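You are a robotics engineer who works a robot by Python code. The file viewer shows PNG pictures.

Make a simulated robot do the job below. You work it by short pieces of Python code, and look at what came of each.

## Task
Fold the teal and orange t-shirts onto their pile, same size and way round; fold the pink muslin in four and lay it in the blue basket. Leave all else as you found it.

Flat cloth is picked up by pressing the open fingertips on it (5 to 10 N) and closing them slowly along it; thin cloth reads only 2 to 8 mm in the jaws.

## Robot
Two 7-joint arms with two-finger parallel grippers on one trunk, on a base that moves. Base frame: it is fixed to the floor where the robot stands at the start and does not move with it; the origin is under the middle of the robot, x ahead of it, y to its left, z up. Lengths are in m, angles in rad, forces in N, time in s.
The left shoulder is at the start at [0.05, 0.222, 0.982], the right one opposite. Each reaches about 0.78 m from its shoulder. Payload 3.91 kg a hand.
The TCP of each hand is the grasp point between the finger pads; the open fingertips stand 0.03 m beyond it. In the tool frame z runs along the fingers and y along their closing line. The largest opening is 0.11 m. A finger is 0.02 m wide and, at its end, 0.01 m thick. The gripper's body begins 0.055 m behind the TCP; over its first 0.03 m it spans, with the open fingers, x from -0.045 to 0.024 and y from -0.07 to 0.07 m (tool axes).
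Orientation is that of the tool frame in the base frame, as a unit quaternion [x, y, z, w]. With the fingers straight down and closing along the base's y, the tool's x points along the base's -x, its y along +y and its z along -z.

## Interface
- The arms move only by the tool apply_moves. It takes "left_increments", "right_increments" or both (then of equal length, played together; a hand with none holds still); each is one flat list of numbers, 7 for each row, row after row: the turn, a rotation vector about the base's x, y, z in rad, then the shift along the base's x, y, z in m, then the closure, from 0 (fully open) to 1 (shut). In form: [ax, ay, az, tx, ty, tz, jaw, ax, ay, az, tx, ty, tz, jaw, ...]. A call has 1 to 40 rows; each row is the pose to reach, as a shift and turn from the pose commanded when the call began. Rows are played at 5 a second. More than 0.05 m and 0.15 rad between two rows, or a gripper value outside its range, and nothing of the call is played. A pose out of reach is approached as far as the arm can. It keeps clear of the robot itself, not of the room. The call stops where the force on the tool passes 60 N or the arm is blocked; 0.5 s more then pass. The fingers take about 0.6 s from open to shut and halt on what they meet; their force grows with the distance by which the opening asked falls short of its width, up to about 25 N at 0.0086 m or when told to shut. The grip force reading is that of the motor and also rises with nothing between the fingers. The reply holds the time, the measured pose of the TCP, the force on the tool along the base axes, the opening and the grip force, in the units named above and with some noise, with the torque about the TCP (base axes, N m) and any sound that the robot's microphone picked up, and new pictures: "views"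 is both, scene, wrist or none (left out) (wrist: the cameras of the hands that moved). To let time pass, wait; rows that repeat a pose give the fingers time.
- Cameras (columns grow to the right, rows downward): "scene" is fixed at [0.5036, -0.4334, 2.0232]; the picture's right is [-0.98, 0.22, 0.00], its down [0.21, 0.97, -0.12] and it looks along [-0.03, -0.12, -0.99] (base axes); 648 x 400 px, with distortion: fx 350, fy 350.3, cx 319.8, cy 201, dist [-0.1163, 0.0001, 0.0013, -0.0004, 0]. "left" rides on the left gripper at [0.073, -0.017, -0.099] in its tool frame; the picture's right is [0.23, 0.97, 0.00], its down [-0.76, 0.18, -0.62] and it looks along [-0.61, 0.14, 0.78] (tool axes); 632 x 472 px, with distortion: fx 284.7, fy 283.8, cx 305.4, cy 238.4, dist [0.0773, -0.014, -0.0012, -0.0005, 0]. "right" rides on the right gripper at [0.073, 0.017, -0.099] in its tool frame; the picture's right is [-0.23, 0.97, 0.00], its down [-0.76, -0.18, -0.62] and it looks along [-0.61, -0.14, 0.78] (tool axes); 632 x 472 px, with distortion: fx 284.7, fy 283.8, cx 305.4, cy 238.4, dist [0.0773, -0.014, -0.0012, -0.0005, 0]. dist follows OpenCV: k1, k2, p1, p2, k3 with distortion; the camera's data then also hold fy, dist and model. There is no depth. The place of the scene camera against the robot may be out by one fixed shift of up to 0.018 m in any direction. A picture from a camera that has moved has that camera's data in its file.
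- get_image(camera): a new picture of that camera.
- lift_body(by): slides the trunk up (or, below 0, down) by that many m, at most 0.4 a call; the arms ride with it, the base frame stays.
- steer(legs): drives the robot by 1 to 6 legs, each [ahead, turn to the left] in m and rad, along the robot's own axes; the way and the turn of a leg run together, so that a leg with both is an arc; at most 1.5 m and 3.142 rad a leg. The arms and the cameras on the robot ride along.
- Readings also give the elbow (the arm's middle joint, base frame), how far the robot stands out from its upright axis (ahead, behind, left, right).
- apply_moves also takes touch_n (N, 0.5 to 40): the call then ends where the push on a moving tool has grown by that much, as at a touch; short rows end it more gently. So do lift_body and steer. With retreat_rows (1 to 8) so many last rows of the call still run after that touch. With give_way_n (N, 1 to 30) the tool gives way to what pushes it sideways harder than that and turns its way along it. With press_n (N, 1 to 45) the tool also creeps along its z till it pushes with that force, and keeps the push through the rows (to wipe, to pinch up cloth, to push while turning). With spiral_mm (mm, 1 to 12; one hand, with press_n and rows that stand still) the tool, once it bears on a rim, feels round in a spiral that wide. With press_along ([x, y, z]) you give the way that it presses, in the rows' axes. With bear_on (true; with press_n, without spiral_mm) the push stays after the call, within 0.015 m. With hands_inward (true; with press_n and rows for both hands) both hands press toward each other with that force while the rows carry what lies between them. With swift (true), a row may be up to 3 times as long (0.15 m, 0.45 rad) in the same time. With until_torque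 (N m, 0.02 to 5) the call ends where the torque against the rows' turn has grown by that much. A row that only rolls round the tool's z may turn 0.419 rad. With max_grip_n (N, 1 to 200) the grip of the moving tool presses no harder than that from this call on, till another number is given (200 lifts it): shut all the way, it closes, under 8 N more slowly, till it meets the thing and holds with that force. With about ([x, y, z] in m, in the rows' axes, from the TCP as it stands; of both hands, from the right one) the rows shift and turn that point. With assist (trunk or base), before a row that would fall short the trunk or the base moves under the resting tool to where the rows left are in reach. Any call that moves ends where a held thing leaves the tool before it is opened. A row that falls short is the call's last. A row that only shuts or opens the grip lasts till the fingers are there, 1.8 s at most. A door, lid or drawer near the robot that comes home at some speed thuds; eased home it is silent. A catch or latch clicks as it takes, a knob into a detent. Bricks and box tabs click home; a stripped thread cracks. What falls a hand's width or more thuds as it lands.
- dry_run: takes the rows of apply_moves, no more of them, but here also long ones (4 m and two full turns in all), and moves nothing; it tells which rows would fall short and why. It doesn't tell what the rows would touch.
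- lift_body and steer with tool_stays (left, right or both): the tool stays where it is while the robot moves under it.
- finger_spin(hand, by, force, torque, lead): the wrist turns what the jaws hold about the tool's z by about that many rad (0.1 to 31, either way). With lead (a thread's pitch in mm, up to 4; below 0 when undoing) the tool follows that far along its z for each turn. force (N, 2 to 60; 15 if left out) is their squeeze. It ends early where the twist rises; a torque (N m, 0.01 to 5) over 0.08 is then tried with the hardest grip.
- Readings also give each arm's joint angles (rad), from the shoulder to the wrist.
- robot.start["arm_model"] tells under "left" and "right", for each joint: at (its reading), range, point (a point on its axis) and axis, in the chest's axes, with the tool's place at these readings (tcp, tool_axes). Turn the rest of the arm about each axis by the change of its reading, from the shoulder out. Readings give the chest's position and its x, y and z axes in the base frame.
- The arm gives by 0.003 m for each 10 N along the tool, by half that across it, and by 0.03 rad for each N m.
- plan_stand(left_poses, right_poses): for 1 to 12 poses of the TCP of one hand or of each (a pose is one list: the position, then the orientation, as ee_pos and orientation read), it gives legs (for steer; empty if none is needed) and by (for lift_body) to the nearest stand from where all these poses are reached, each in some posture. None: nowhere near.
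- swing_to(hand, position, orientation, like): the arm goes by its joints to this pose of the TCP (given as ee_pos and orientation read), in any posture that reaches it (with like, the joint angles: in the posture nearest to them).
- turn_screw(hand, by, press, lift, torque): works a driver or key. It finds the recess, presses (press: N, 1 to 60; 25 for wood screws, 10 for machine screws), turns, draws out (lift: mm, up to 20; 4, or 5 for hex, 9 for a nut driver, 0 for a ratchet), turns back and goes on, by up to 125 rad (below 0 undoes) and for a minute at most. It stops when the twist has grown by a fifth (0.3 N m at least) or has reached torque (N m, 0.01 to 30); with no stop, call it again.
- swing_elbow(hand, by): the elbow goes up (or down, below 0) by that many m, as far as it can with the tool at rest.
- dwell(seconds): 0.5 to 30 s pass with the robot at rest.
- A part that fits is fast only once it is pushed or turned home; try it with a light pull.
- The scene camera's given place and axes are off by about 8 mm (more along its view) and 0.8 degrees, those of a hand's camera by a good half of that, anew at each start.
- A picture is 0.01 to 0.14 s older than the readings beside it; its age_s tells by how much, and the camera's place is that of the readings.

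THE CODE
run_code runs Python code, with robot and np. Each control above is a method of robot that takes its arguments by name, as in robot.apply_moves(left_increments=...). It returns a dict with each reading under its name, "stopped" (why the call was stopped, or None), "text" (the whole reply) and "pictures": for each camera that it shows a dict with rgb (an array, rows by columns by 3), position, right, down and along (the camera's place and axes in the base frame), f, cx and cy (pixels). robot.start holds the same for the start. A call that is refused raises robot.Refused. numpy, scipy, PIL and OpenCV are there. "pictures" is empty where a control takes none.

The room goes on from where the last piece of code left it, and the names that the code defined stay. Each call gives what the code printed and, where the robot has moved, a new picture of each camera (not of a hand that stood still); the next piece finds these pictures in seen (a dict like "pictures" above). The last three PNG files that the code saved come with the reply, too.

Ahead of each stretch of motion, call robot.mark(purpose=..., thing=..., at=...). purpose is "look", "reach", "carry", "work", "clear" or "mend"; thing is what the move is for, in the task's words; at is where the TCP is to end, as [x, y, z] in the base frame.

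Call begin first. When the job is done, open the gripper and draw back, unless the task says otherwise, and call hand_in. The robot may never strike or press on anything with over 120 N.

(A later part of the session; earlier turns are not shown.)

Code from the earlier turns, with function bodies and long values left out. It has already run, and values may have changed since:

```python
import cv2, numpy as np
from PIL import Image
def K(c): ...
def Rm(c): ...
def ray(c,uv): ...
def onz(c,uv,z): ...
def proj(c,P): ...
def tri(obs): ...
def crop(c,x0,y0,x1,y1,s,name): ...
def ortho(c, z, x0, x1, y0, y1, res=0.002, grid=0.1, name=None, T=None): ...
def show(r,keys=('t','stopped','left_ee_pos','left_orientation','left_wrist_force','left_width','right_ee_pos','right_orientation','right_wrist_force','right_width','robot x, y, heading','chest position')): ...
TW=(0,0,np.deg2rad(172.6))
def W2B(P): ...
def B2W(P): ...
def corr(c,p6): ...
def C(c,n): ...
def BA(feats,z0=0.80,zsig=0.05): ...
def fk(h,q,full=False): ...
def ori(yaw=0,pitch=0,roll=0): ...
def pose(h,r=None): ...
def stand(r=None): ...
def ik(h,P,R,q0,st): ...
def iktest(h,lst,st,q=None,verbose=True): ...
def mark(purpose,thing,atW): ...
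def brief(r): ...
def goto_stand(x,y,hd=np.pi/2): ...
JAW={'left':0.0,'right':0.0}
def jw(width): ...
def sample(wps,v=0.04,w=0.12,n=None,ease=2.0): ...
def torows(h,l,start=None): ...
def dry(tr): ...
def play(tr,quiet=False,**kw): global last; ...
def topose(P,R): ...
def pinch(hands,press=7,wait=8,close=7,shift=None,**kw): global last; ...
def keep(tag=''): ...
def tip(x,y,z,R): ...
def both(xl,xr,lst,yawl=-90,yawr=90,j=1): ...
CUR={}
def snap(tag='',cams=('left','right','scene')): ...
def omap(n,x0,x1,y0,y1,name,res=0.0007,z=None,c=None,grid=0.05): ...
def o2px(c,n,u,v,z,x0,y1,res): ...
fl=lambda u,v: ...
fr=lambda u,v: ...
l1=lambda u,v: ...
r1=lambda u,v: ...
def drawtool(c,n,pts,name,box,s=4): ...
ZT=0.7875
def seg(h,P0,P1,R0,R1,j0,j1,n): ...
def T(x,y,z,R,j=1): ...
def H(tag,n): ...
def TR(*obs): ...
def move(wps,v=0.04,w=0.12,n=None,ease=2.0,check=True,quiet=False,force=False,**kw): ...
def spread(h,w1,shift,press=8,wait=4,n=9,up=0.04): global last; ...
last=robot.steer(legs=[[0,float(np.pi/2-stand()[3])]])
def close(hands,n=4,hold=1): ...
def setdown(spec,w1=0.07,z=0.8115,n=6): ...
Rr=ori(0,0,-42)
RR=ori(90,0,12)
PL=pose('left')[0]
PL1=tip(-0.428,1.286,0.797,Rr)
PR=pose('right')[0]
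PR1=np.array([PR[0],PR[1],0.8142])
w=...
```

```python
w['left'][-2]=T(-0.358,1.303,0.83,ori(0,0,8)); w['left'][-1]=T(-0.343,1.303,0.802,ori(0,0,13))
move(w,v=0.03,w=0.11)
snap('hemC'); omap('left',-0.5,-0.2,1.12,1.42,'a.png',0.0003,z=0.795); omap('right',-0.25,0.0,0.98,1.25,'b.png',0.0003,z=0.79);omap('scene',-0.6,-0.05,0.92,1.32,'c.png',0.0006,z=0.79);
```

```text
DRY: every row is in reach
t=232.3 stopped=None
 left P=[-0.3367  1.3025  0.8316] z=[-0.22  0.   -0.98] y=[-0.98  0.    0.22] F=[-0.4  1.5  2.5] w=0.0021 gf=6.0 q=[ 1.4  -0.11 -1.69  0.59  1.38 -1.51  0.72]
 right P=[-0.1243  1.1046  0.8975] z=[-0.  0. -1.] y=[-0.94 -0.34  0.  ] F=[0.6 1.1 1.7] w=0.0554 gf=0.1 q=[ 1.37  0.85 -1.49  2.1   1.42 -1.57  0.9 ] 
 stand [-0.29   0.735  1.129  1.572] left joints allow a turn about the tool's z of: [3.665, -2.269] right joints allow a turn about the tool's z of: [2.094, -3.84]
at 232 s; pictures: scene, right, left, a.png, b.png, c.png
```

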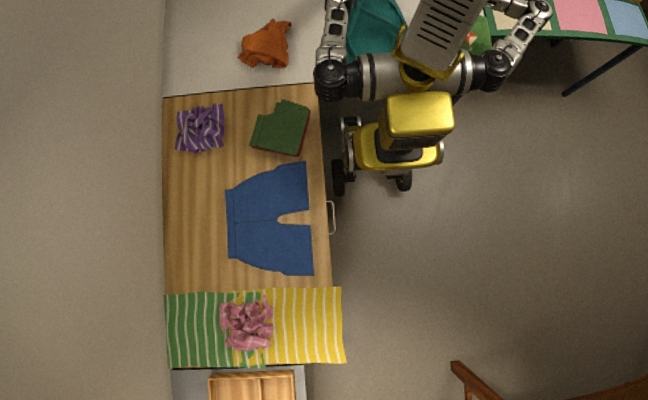

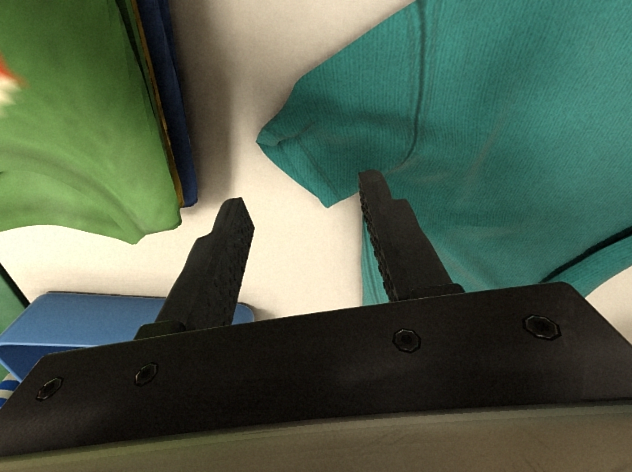

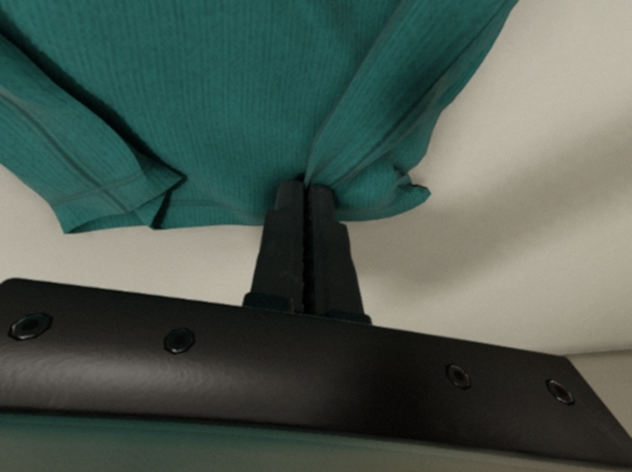

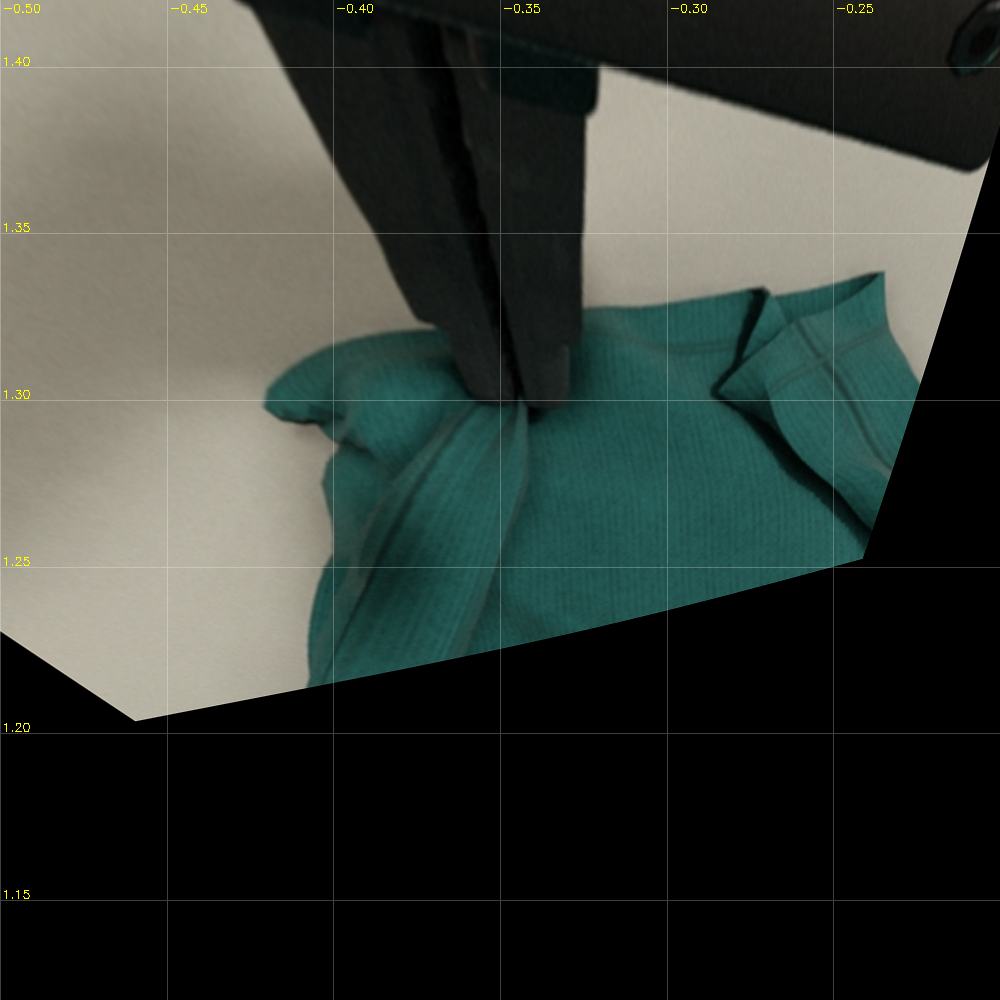

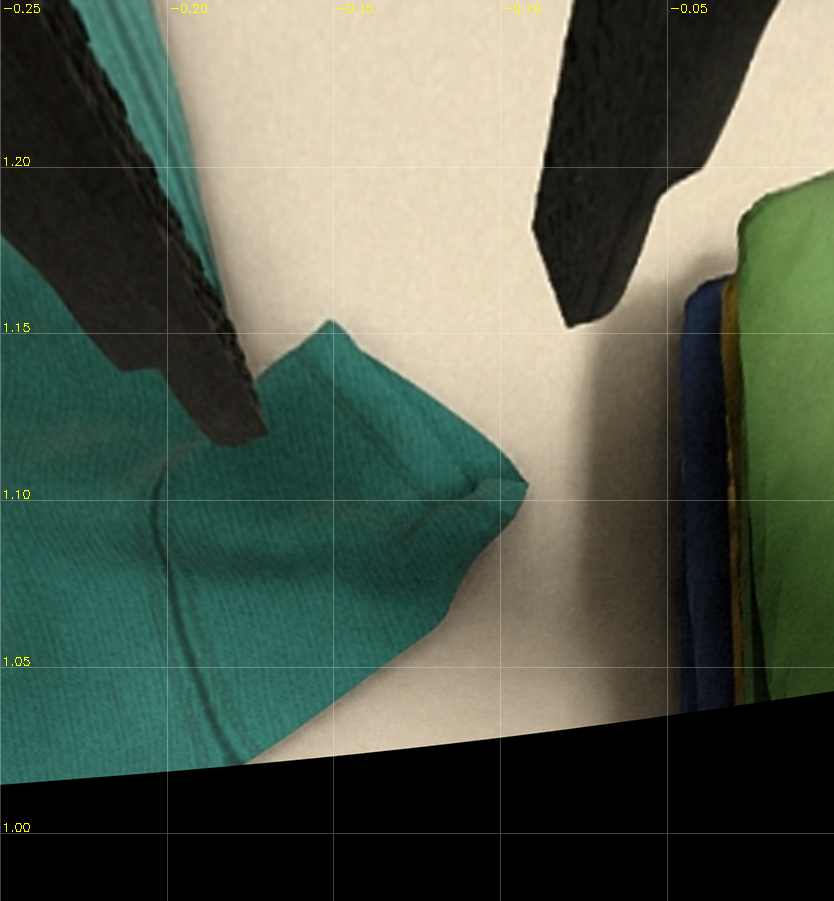

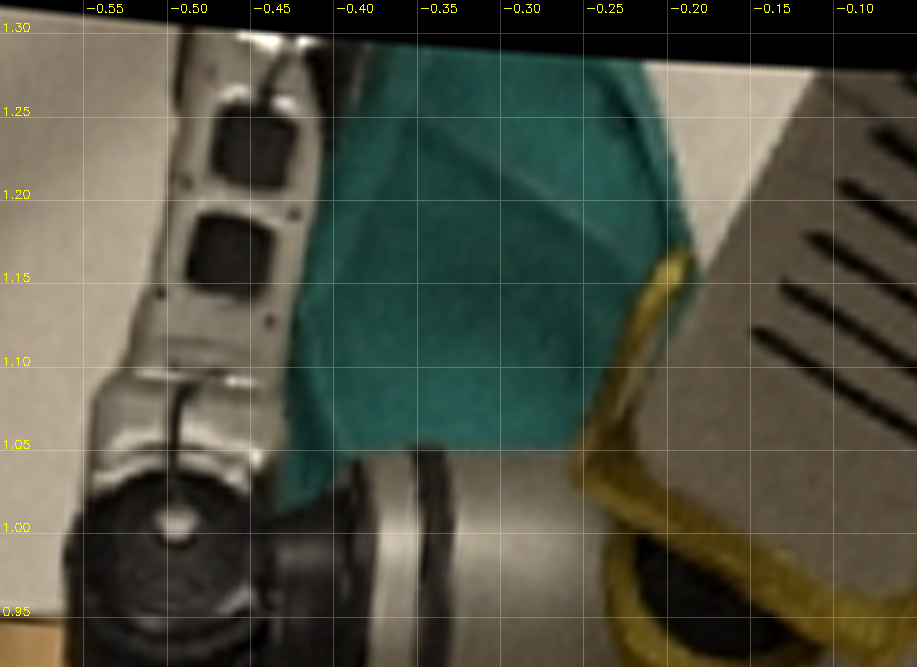

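```python
mark('reach','teal t-shirt sleeve',[-0.52,1.06,0.9])
move({'left':[T(-0.338,1.303,0.80,ori(0,0,13)),T(-0.334,1.303,0.804,ori(0,0,13),jw(0.026)),T(-0.335,1.30,0.86,ori(0,0,5),jw(0.04)),([-0.45,1.14,0.97],ori(-5),jw(0.08)),([-0.50,1.07,0.96],ori(0),jw(0.09))]},v=0.035)
snap('hemD'); omap('left',-0.6,-0.2,0.95,1.40,'a.png',0.0004,z=0.79); omap('scene',-0.6,-0.05,0.92,1.32,'c.png',0.0006,z=0.79);
```

```text
DRY: every row is in reach
t=235.5 stopped=None
 left P=[-0.4997  1.0699  0.9597] z=[-0.  0. -1.] y=[-1.  0.  0.] F=[1.2 2.2 1.3] w=0.0892 gf=0.1 q=[ 1.59  1.05 -1.52  2.26  1.62 -1.62  1.21]
 right P=[-0.1244  1.1047  0.8975] z=[-0.  0. -1.] y=[-0.94 -0.34  0.  ] F=[0.8 1.  1. ] w=0.0554 gf=0.1 q=[ 1.37  0.85 -1.49  2.1   1.42 -1.57  0.9 ] 
 stand [-0.29   0.735  1.13   1.572] left joints allow a turn about the tool's z of: [4.189, -1.745]
at 236 s; pictures: scene, left, a.png, c.png
```

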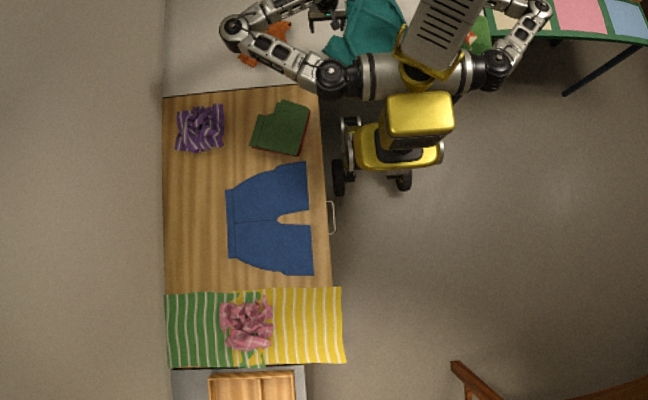

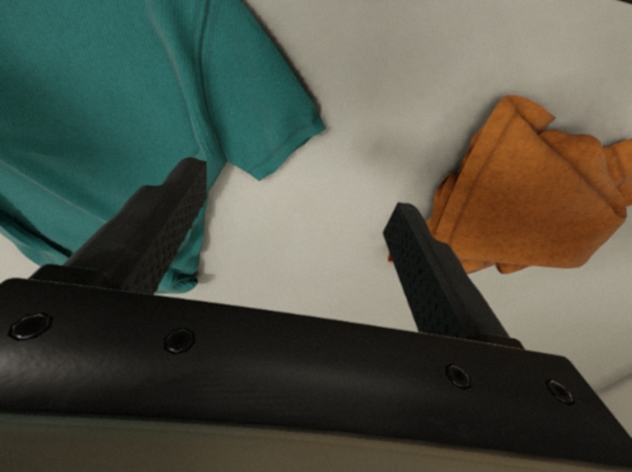

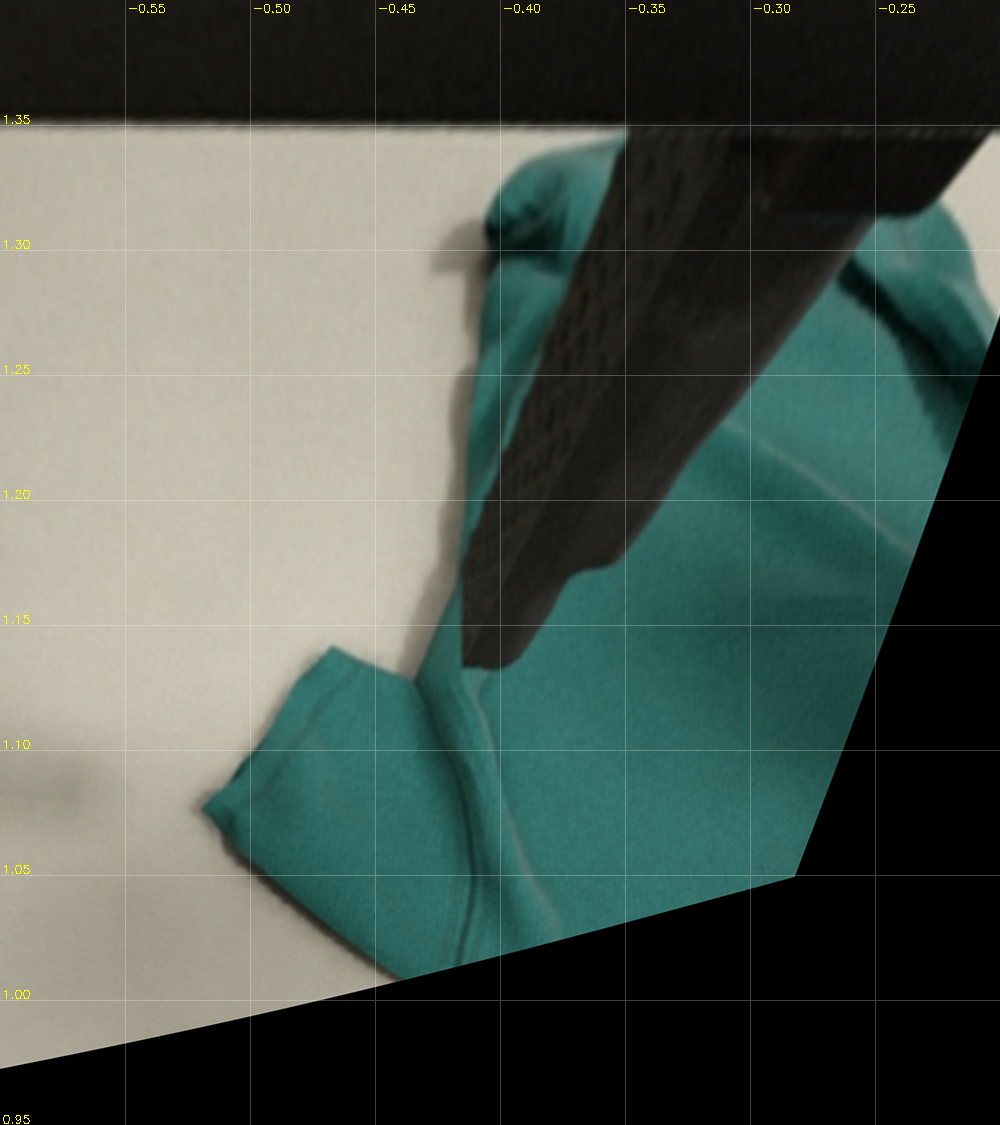

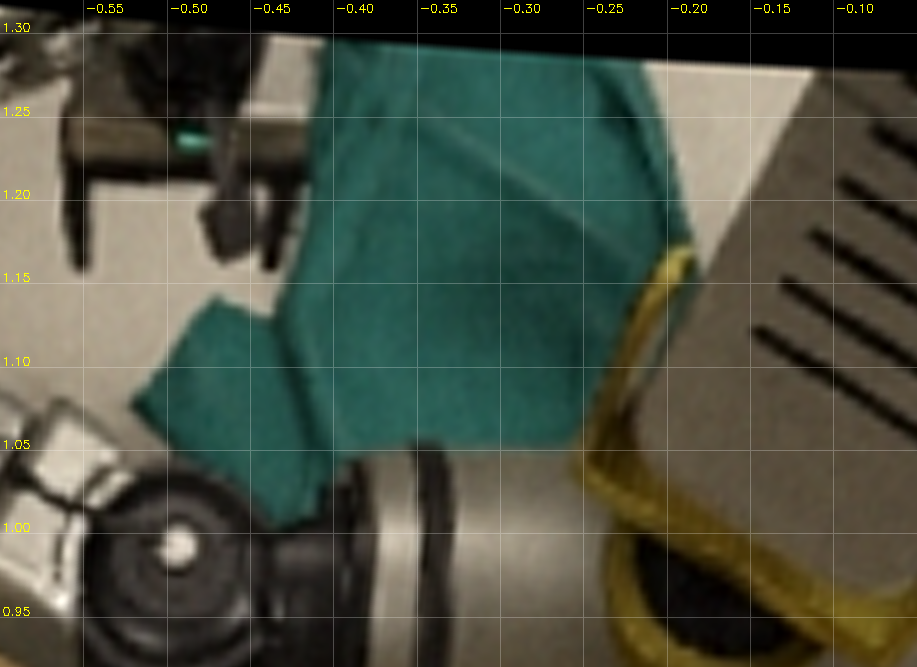

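```python
move({'left':[([-0.485,1.098,0.87],ori(-22),jw(0.055)),([-0.4785,1.1015,0.83],ori(-25),jw(0.052))],
      'right':[([-0.2,1.2,0.92],ori(70),jw(0.07)),([-0.27,1.27,0.90],ori(90,0,12),jw(0.08))]})
snap('hemE'); omap('right',-0.5,-0.15,1.1,1.42,'a.png',0.0003,z=0.80); crop(CUR['right'],150,100,500,340,4,'b.png')
```

```text
DRY: every row is in reach
t=238.7 stopped=None
 left P=[-0.4786  1.1021  0.8297] z=[-0.   -0.01 -1.  ] y=[-0.91  0.42 -0.  ] F=[0.2 0.7 2.7] w=0.0512 gf=0.1 q=[ 1.34  0.89 -1.69  2.05  1.3  -1.38  0.76]
 right P=[-0.27    1.2698  0.9001] z=[-0.2  -0.01 -0.98] y=[-0.   -1.    0.01] F=[ 2.4 -0.4  1. ] w=0.0804 gf=0.0 q=[ 1.4   0.24 -1.43  1.15  1.51 -1.44 -0.68] 
 stand [-0.29   0.735  1.13   1.572] left joints allow a turn about the tool's z of: [3.84, -2.269] right joints allow a turn about the tool's z of: [3.665, -2.269]
at 239 s; pictures: scene, right, left, a.png, b.png
```

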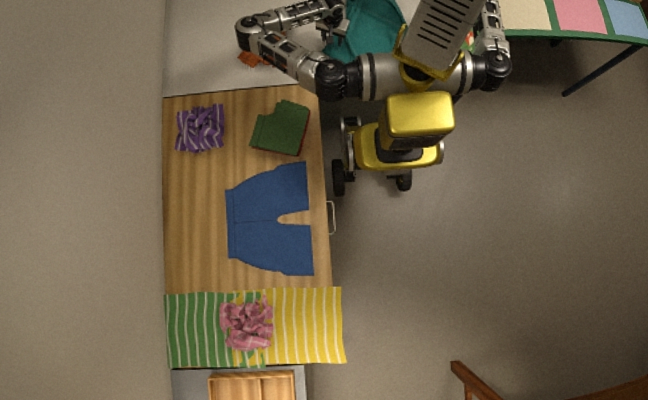

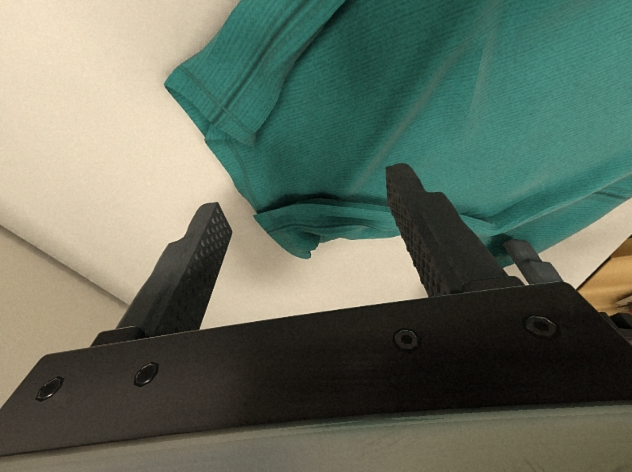

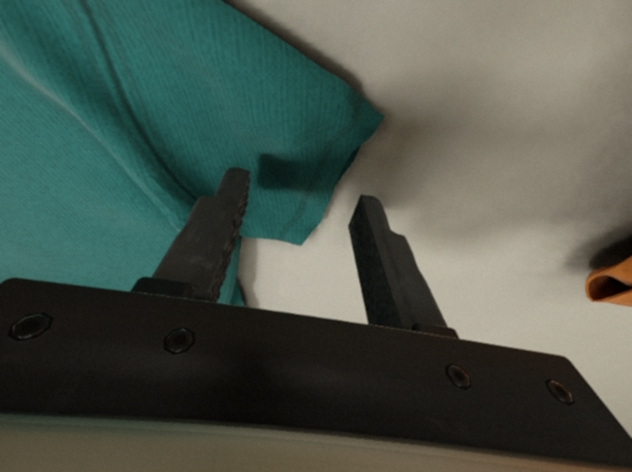

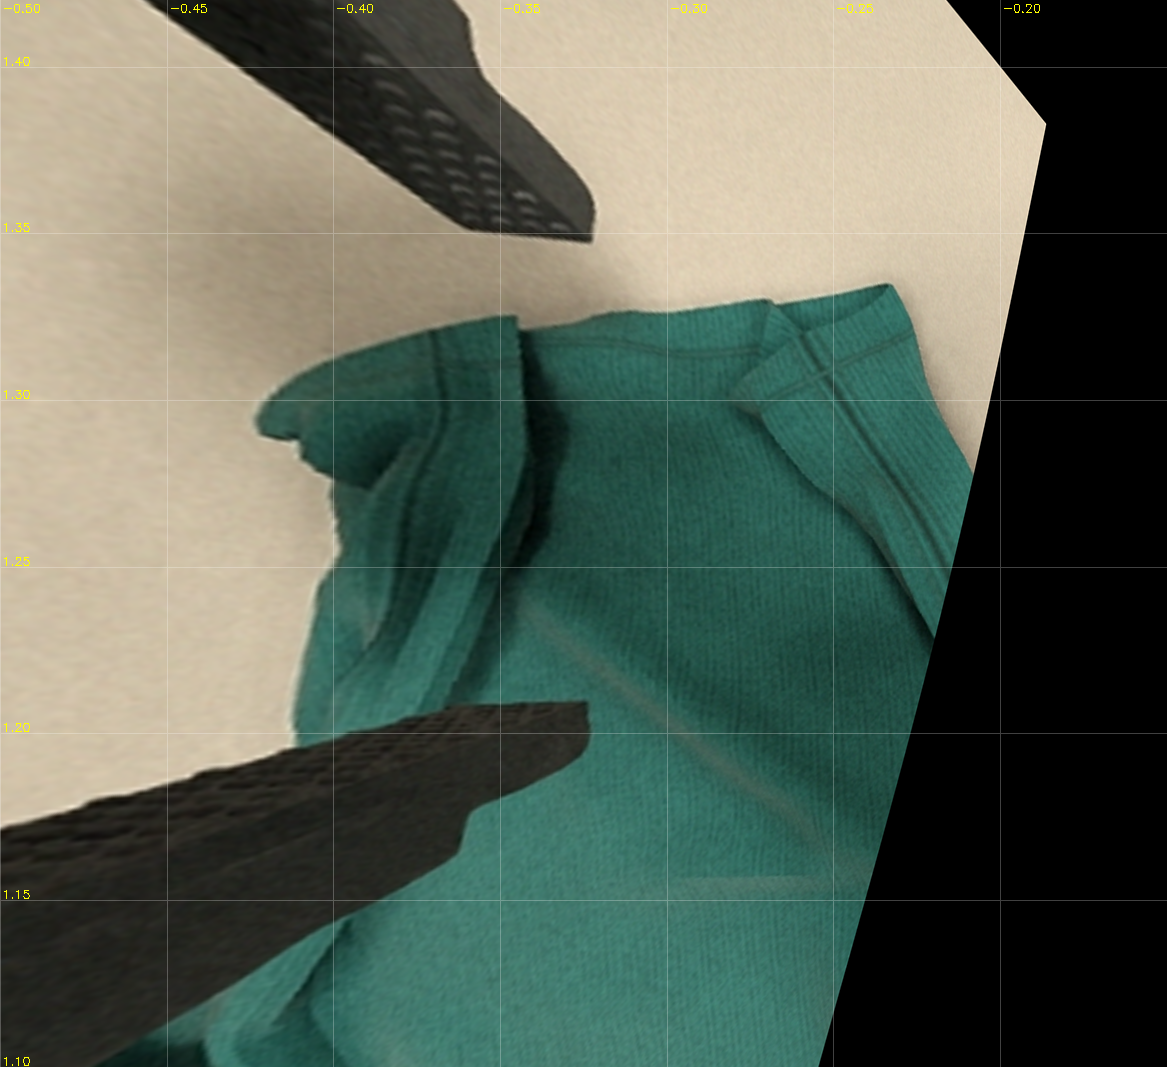

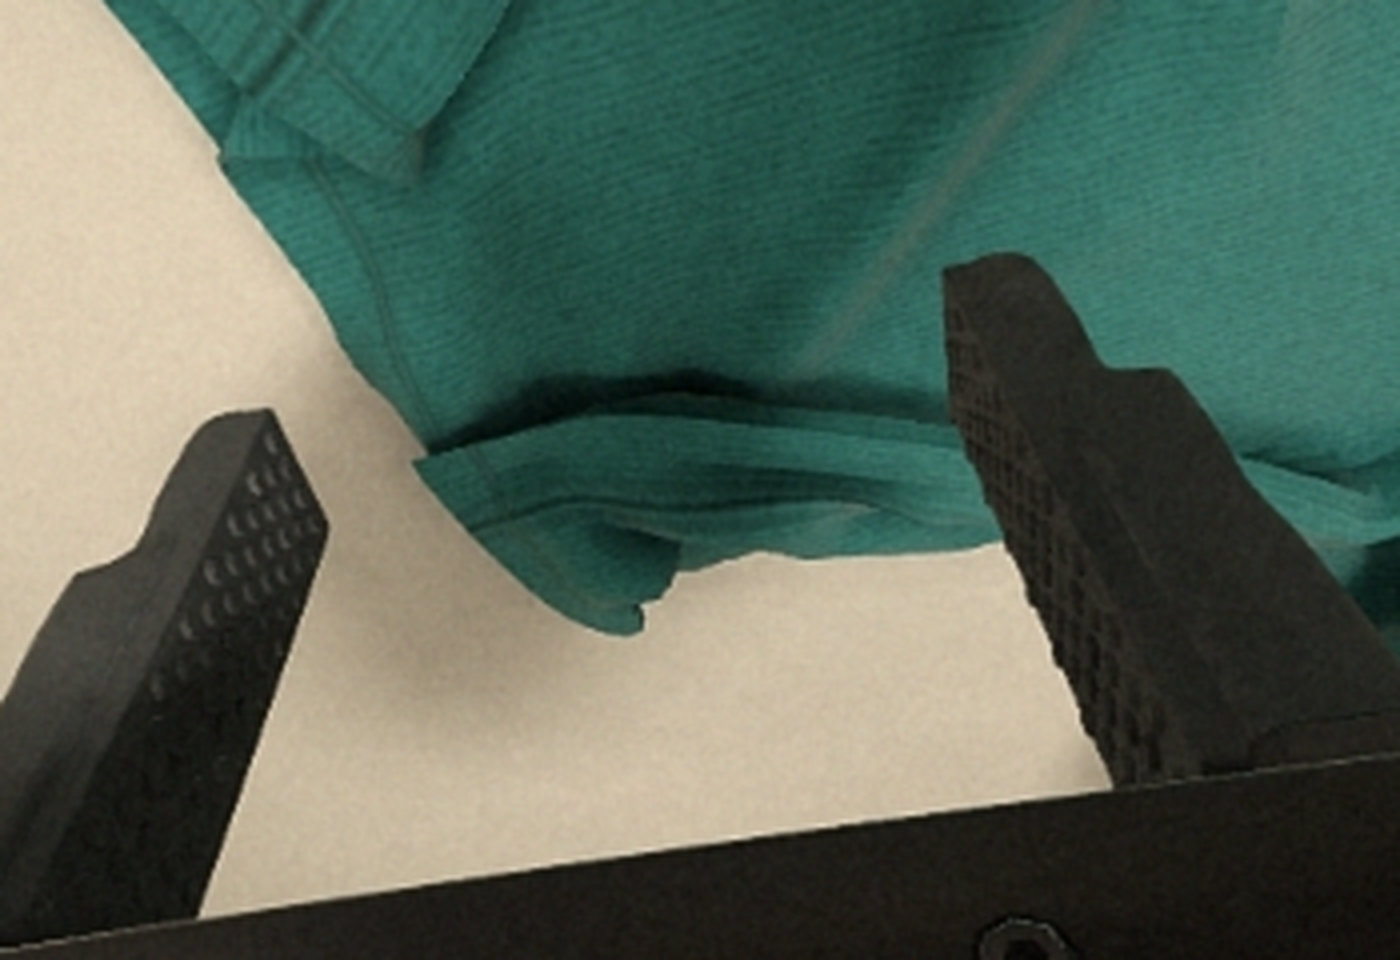

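```python
RH=ori(90,0,28)
move({'left':[([-0.4785,1.1015,0.826],ori(-25),jw(0.052)),([-0.4785,1.1015,0.822],ori(-25),jw(0.052))],
      'right':[T(-0.345,1.283,0.825,RH,jw(0.025)),T(-0.358,1.283,0.7875,RH,jw(0.02))]},v=0.025,quiet=True)
pinch(['left'],7,3,6,shift={'left':[0.015,-0.007,0]})
```

```text
DRY: every row is in reach
t=242.9 stopped=None
 left P=[-0.4634  1.0941  0.8163] z=[ 0.    0.01 -1.  ] y=[-0.9   0.43  0.  ] F=[-0.   0.8  1.1] w=0.0021 gf=25.4 q=[ 1.3   0.85 -1.7   2.06  1.25 -1.36  0.81]
 right P=[-0.3438  1.2836  0.8152] z=[-0.47  0.   -0.88] y=[ 0. -1. -0.] F=[2.5 0.6 5.4] w=0.0204 gf=0.0 q=[ 1.2   0.06 -1.37  0.83  1.56 -1.12 -0.92] 
 stand [-0.29   0.735  1.13   1.572] left joints allow a turn about the tool's z of: [3.84, -2.269]
at 243 s; pictures: scene, right, left
```

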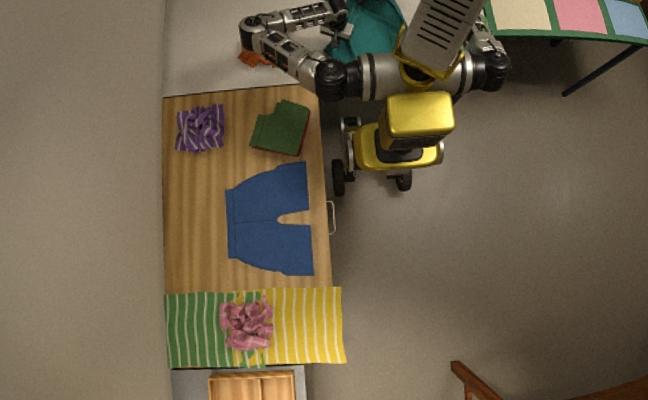

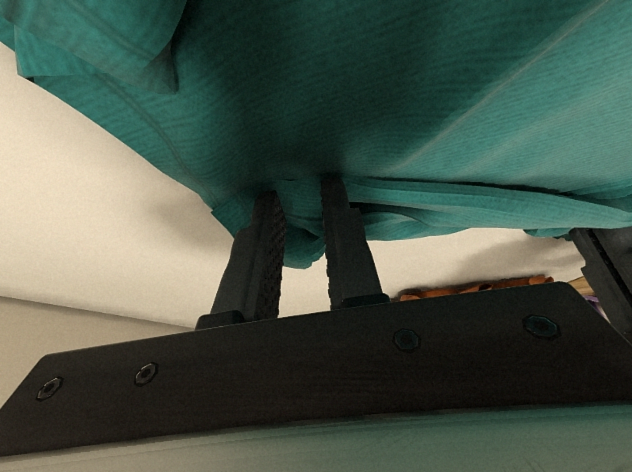

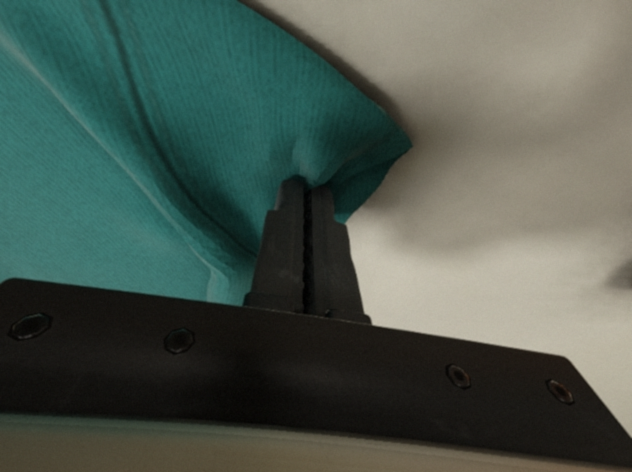

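```python
mark('mend','teal t-shirt sleeve',[-0.465,1.092,0.812])
R=ori(-20); P=pose('left')[0]; A=np.array([-0.484,1.097,0.822]); B=np.array([-0.484,1.097,0.811])
play({'left':seg('left',P,A,pose('left')[1],R,1,jw(0.052),3)+seg('left',A,B,R,R,jw(0.052),jw(0.052),2)},quiet=True)
pinch(['left'],7,1,6,shift={'left':[0.016,-0.006,0]})
```

```text
t=246.2 stopped=None
 left P=[-0.4681  1.0917  0.8121] z=[-0.01  0.   -1.  ] y=[-0.94  0.34  0.01] F=[-1.6  1.9  5.3] w=0.0038 gf=22.8 q=[ 1.28  0.86 -1.69  2.06  1.23 -1.37  0.89]
 right P=[-0.3438  1.2835  0.8152] z=[-0.47  0.   -0.88] y=[ 0. -1. -0.] F=[2.6 0.8 5.4] w=0.0204 gf=0.1 q=[ 1.2   0.06 -1.37  0.83  1.56 -1.12 -0.92] 
 stand [-0.29   0.735  1.13   1.572] left joints allow a turn about the tool's z of: [4.014, -2.094]
at 246 s; pictures: scene, left
```

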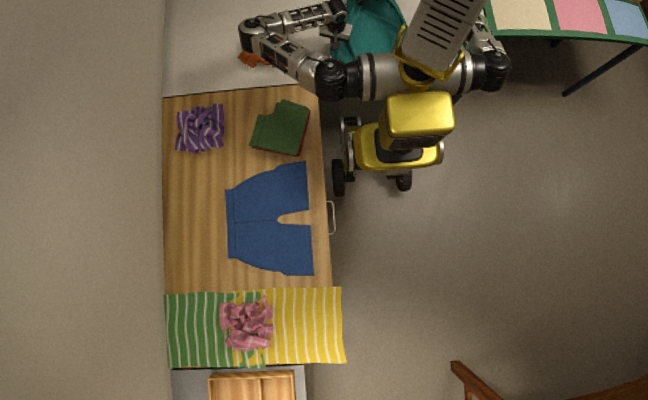

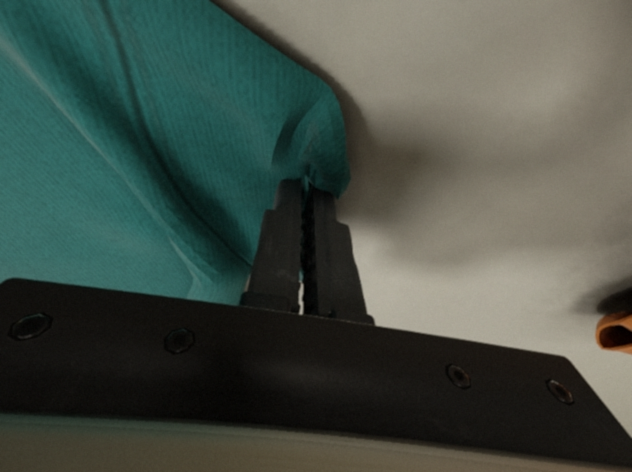

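```python
import inspect
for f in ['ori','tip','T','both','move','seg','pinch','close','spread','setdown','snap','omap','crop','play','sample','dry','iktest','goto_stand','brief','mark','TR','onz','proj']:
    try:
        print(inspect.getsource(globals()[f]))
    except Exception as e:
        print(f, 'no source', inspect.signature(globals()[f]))
print(pose('left'), pose('right'), stand())
snap('ctx2')
omap(CUR['scene'],-0.95,0.15,0.9,1.45,'a.png',0.001,z=0.7875)
C(CUR['left'],'b.png'); C(CUR['right'],'c.png')
```

```text
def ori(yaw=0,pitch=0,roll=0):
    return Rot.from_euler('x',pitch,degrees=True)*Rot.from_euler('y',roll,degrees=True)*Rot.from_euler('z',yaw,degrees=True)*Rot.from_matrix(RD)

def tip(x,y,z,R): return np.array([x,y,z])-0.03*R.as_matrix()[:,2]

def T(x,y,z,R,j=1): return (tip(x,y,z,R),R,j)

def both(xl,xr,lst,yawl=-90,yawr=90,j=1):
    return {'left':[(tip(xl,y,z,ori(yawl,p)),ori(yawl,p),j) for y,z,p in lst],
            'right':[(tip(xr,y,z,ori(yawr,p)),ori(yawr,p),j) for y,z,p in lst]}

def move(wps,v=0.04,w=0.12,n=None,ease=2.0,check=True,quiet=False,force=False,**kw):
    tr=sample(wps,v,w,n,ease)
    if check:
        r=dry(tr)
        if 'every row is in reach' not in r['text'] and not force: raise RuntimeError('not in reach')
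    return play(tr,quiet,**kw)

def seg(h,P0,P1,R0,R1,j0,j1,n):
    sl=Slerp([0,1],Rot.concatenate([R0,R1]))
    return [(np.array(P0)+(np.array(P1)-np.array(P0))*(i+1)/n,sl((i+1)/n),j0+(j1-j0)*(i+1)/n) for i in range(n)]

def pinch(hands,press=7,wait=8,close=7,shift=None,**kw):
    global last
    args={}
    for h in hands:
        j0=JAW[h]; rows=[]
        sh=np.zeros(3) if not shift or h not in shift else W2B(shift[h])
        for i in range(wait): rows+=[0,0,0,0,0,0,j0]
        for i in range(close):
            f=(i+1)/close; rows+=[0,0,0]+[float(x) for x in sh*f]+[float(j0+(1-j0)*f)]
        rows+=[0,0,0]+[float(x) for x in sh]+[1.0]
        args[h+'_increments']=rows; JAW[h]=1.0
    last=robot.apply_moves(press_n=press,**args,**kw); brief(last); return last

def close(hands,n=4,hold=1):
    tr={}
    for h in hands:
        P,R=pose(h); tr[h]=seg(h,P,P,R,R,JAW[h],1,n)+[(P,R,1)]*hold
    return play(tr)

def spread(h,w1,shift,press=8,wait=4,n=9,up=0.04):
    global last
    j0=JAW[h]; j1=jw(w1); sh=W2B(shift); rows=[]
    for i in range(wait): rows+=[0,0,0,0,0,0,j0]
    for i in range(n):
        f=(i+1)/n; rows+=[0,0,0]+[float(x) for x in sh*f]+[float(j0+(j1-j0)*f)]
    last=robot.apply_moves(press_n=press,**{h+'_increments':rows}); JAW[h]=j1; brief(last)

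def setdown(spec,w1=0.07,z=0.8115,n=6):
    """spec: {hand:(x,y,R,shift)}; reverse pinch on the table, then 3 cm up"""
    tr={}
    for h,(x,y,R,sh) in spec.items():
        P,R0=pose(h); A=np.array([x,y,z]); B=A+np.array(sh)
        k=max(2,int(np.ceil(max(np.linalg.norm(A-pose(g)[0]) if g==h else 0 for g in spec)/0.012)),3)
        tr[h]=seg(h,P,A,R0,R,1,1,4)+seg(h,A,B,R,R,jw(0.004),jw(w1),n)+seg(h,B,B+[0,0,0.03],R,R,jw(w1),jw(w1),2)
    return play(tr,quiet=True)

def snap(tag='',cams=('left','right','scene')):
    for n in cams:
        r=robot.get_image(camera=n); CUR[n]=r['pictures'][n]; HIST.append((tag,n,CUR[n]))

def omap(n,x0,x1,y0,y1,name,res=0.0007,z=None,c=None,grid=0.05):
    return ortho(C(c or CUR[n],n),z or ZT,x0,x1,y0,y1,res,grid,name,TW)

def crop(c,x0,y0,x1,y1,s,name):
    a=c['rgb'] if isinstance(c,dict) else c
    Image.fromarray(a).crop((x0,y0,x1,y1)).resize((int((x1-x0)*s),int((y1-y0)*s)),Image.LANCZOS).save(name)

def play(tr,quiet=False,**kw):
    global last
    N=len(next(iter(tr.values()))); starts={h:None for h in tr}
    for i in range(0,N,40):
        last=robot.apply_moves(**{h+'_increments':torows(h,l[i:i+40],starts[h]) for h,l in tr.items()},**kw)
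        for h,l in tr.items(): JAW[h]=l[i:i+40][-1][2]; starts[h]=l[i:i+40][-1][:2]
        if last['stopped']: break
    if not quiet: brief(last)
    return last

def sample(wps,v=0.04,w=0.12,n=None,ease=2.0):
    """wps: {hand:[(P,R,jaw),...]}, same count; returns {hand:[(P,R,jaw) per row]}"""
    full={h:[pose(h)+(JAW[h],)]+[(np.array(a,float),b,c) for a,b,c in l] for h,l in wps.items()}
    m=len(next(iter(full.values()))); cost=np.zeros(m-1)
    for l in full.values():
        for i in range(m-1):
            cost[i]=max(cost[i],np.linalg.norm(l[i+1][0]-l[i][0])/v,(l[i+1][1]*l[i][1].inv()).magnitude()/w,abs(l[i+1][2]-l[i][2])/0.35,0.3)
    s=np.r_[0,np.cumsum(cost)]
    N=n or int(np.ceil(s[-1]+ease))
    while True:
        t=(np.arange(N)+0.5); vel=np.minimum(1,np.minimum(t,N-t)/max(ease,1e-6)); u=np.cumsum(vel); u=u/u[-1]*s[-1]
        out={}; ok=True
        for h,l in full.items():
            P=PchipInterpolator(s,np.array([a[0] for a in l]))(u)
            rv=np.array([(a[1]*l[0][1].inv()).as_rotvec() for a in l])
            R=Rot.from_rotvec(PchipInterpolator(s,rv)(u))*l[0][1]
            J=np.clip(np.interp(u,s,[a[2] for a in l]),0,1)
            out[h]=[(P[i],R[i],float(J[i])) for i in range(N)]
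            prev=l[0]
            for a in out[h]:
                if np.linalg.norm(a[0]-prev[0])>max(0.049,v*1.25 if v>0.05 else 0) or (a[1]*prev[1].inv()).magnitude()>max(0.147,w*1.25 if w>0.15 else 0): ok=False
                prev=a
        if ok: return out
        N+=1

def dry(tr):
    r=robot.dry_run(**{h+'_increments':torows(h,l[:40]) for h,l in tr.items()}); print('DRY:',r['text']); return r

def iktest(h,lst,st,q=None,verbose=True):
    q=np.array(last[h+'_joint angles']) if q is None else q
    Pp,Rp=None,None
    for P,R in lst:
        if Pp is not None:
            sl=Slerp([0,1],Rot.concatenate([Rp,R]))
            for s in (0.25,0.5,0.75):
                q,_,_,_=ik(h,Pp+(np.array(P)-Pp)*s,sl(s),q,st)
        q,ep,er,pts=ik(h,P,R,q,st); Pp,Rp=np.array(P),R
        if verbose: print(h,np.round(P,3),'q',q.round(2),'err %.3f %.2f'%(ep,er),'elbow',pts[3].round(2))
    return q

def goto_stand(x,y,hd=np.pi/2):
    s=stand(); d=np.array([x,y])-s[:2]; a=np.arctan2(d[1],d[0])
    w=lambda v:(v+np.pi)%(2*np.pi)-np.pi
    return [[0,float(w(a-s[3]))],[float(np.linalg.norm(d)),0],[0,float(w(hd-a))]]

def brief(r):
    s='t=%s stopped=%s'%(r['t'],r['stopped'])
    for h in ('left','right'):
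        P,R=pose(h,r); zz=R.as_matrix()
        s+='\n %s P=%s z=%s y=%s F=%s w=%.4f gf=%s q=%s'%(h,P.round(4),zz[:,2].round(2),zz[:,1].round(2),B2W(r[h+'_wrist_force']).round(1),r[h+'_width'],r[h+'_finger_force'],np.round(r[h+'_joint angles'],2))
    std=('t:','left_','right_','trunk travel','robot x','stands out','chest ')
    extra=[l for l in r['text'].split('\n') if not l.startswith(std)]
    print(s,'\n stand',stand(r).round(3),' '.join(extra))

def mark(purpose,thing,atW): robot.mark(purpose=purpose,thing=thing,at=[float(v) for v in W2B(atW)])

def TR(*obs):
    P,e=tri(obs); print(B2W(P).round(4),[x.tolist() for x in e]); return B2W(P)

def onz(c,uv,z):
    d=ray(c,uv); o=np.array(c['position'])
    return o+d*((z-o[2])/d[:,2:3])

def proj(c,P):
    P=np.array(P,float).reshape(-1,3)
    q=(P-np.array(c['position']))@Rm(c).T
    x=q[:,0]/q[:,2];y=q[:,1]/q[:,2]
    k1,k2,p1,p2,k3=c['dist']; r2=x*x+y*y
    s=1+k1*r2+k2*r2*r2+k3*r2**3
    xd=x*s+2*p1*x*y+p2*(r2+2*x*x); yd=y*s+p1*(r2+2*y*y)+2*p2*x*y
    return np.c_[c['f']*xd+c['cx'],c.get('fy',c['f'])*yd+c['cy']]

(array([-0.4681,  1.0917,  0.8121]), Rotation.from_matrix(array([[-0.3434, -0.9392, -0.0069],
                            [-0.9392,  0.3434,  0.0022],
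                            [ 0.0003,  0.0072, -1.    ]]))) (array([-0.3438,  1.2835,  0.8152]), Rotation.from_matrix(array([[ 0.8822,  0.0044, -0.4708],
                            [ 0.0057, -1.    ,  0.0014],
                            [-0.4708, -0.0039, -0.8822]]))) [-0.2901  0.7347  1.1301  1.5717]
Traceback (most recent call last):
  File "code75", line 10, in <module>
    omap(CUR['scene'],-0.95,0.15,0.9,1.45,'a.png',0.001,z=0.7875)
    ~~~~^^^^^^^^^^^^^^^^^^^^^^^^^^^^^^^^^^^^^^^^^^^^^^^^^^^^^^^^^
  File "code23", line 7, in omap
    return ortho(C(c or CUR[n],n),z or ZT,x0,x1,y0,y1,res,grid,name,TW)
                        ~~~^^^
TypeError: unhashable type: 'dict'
at 246 s; pictures: none, as the robot has not moved
```

```python
omap('scene',-0.95,0.15,0.9,1.45,'a.png',0.001,z=0.7875)
Image.fromarray(CUR['left']['rgb']).save('b.png'); Image.fromarray(CUR['right']['rgb']).save('c.png')
```

```text
at 246 s; pictures: a.png, b.png, c.png
```

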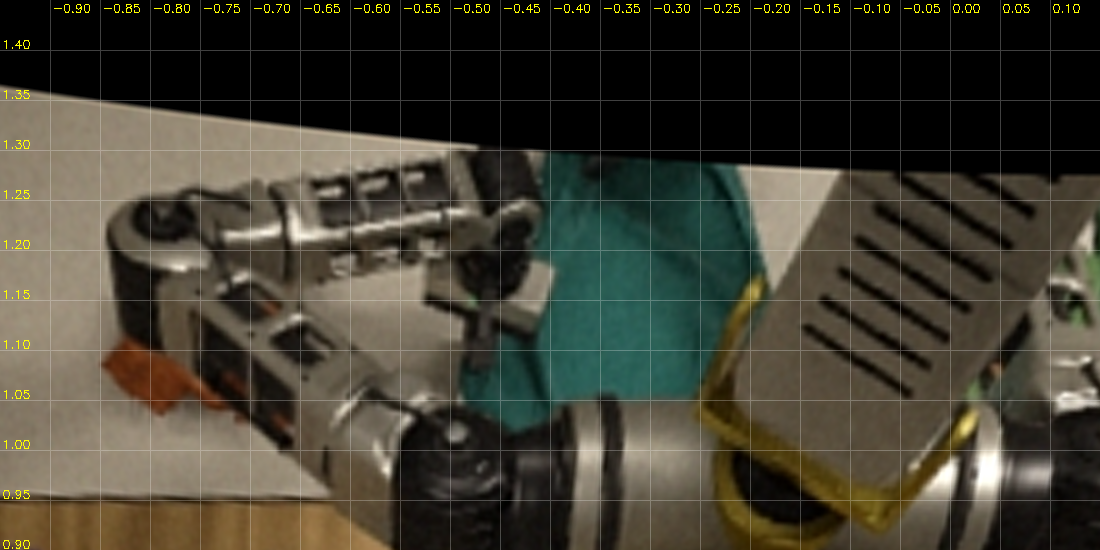

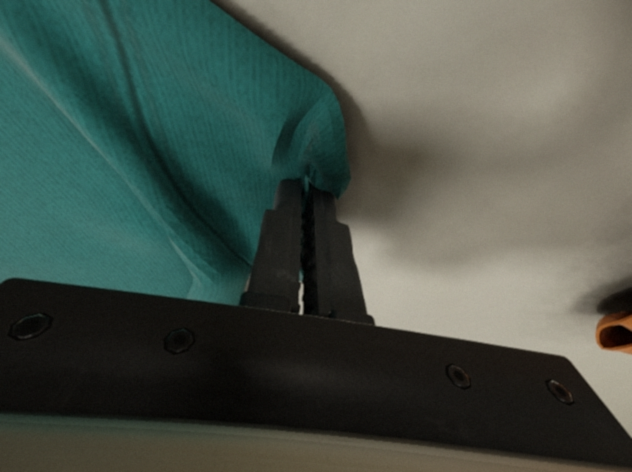

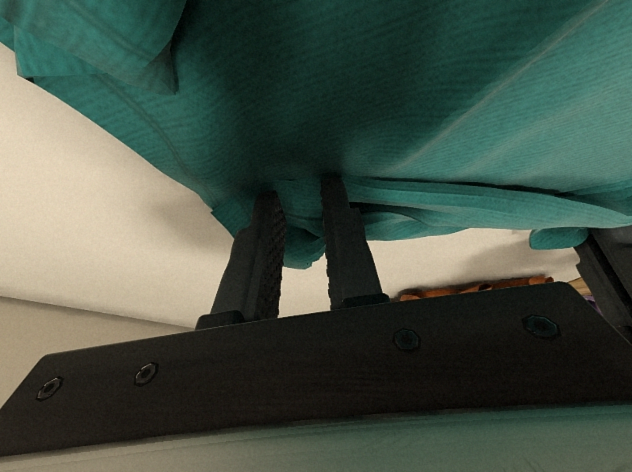

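```python
ortho(H('hemE','left'),ZT,-0.55,-0.05,0.93,1.38,0.0006,0.05,'a.png',TW)
ortho(H('hemD','right'),ZT,-0.55,-0.05,0.93,1.38,0.0006,0.05,'b.png',TW)
ortho(H('hemD','scene'),ZT,-0.55,-0.05,0.93,1.38,0.0006,0.05,'c.png',TW)
```

```text
at 246 s; pictures: a.png, b.png, c.png
```

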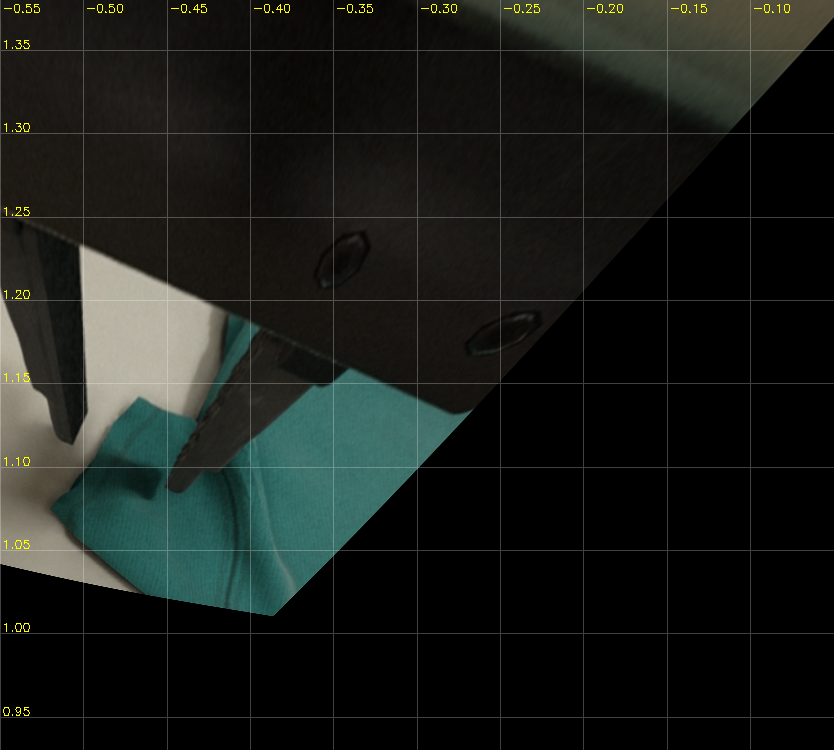

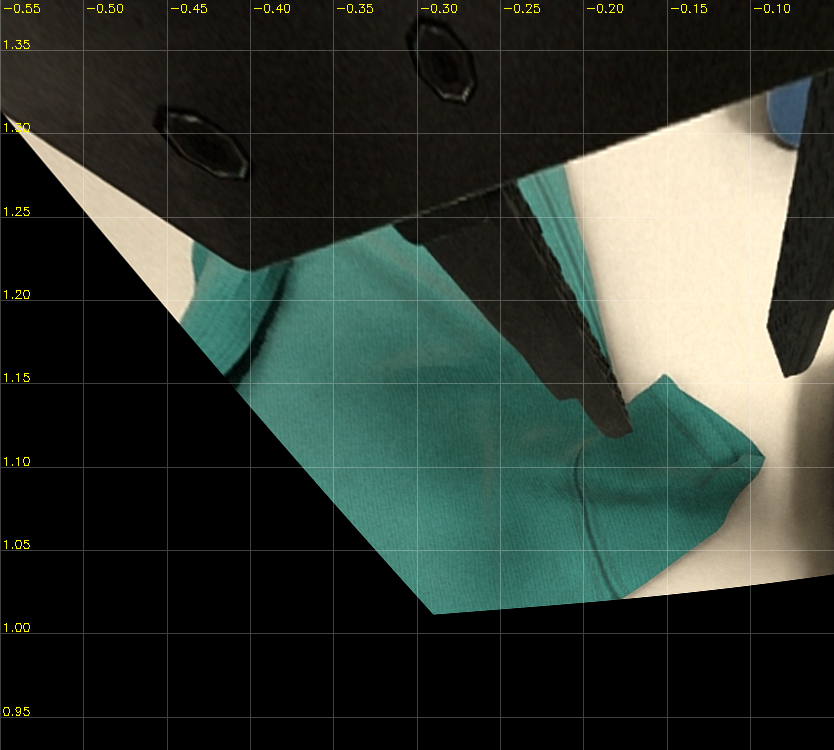

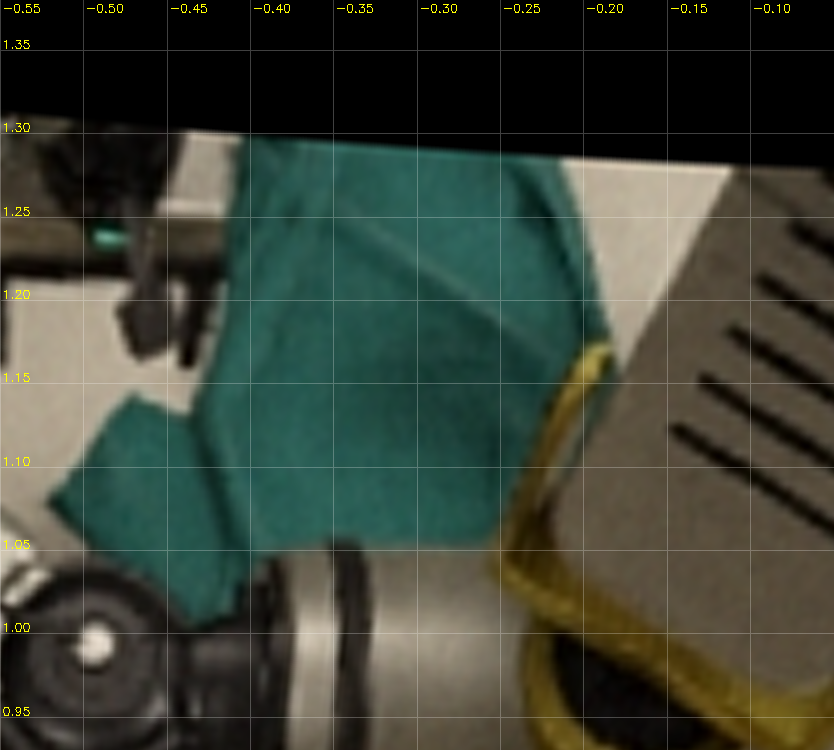

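```python
mark('work','teal t-shirt',[-0.31,1.10,0.83])
wp={'left':[T(-0.455,1.093,0.825,ori(-15,0,0)),T(-0.405,1.096,0.862,ori(-3,0,5)),T(-0.355,1.099,0.848,ori(8,0,15)),T(-0.325,1.101,0.806,ori(16,0,25))]}
move(wp,v=0.025)
snap('slL')
omap('scene',-0.55,-0.05,0.93,1.38,'a.png',0.0006)
omap('left',-0.55,-0.05,0.93,1.38,'b.png',0.0006)
```

```text
DRY: every row is in reach
t=248.9 stopped=None
 left P=[-0.3126  1.1     0.8304] z=[-0.42  0.   -0.91] y=[-0.88 -0.27  0.4 ] F=[-0.9  1.7  1.2] w=0.0038 gf=23.1 q=[ 1.4   0.06 -1.81  1.59  1.39 -1.75  1.84]
 right P=[-0.3438  1.2835  0.8152] z=[-0.47  0.   -0.88] y=[ 0. -1. -0.] F=[2.8 0.9 5.2] w=0.0204 gf=0.0 q=[ 1.2   0.06 -1.37  0.84  1.56 -1.13 -0.92] 
 stand [-0.29   0.735  1.13   1.572] left joints allow a turn about the tool's z of: [4.712, -1.222]
at 249 s; pictures: scene, left, a.png, b.png
```

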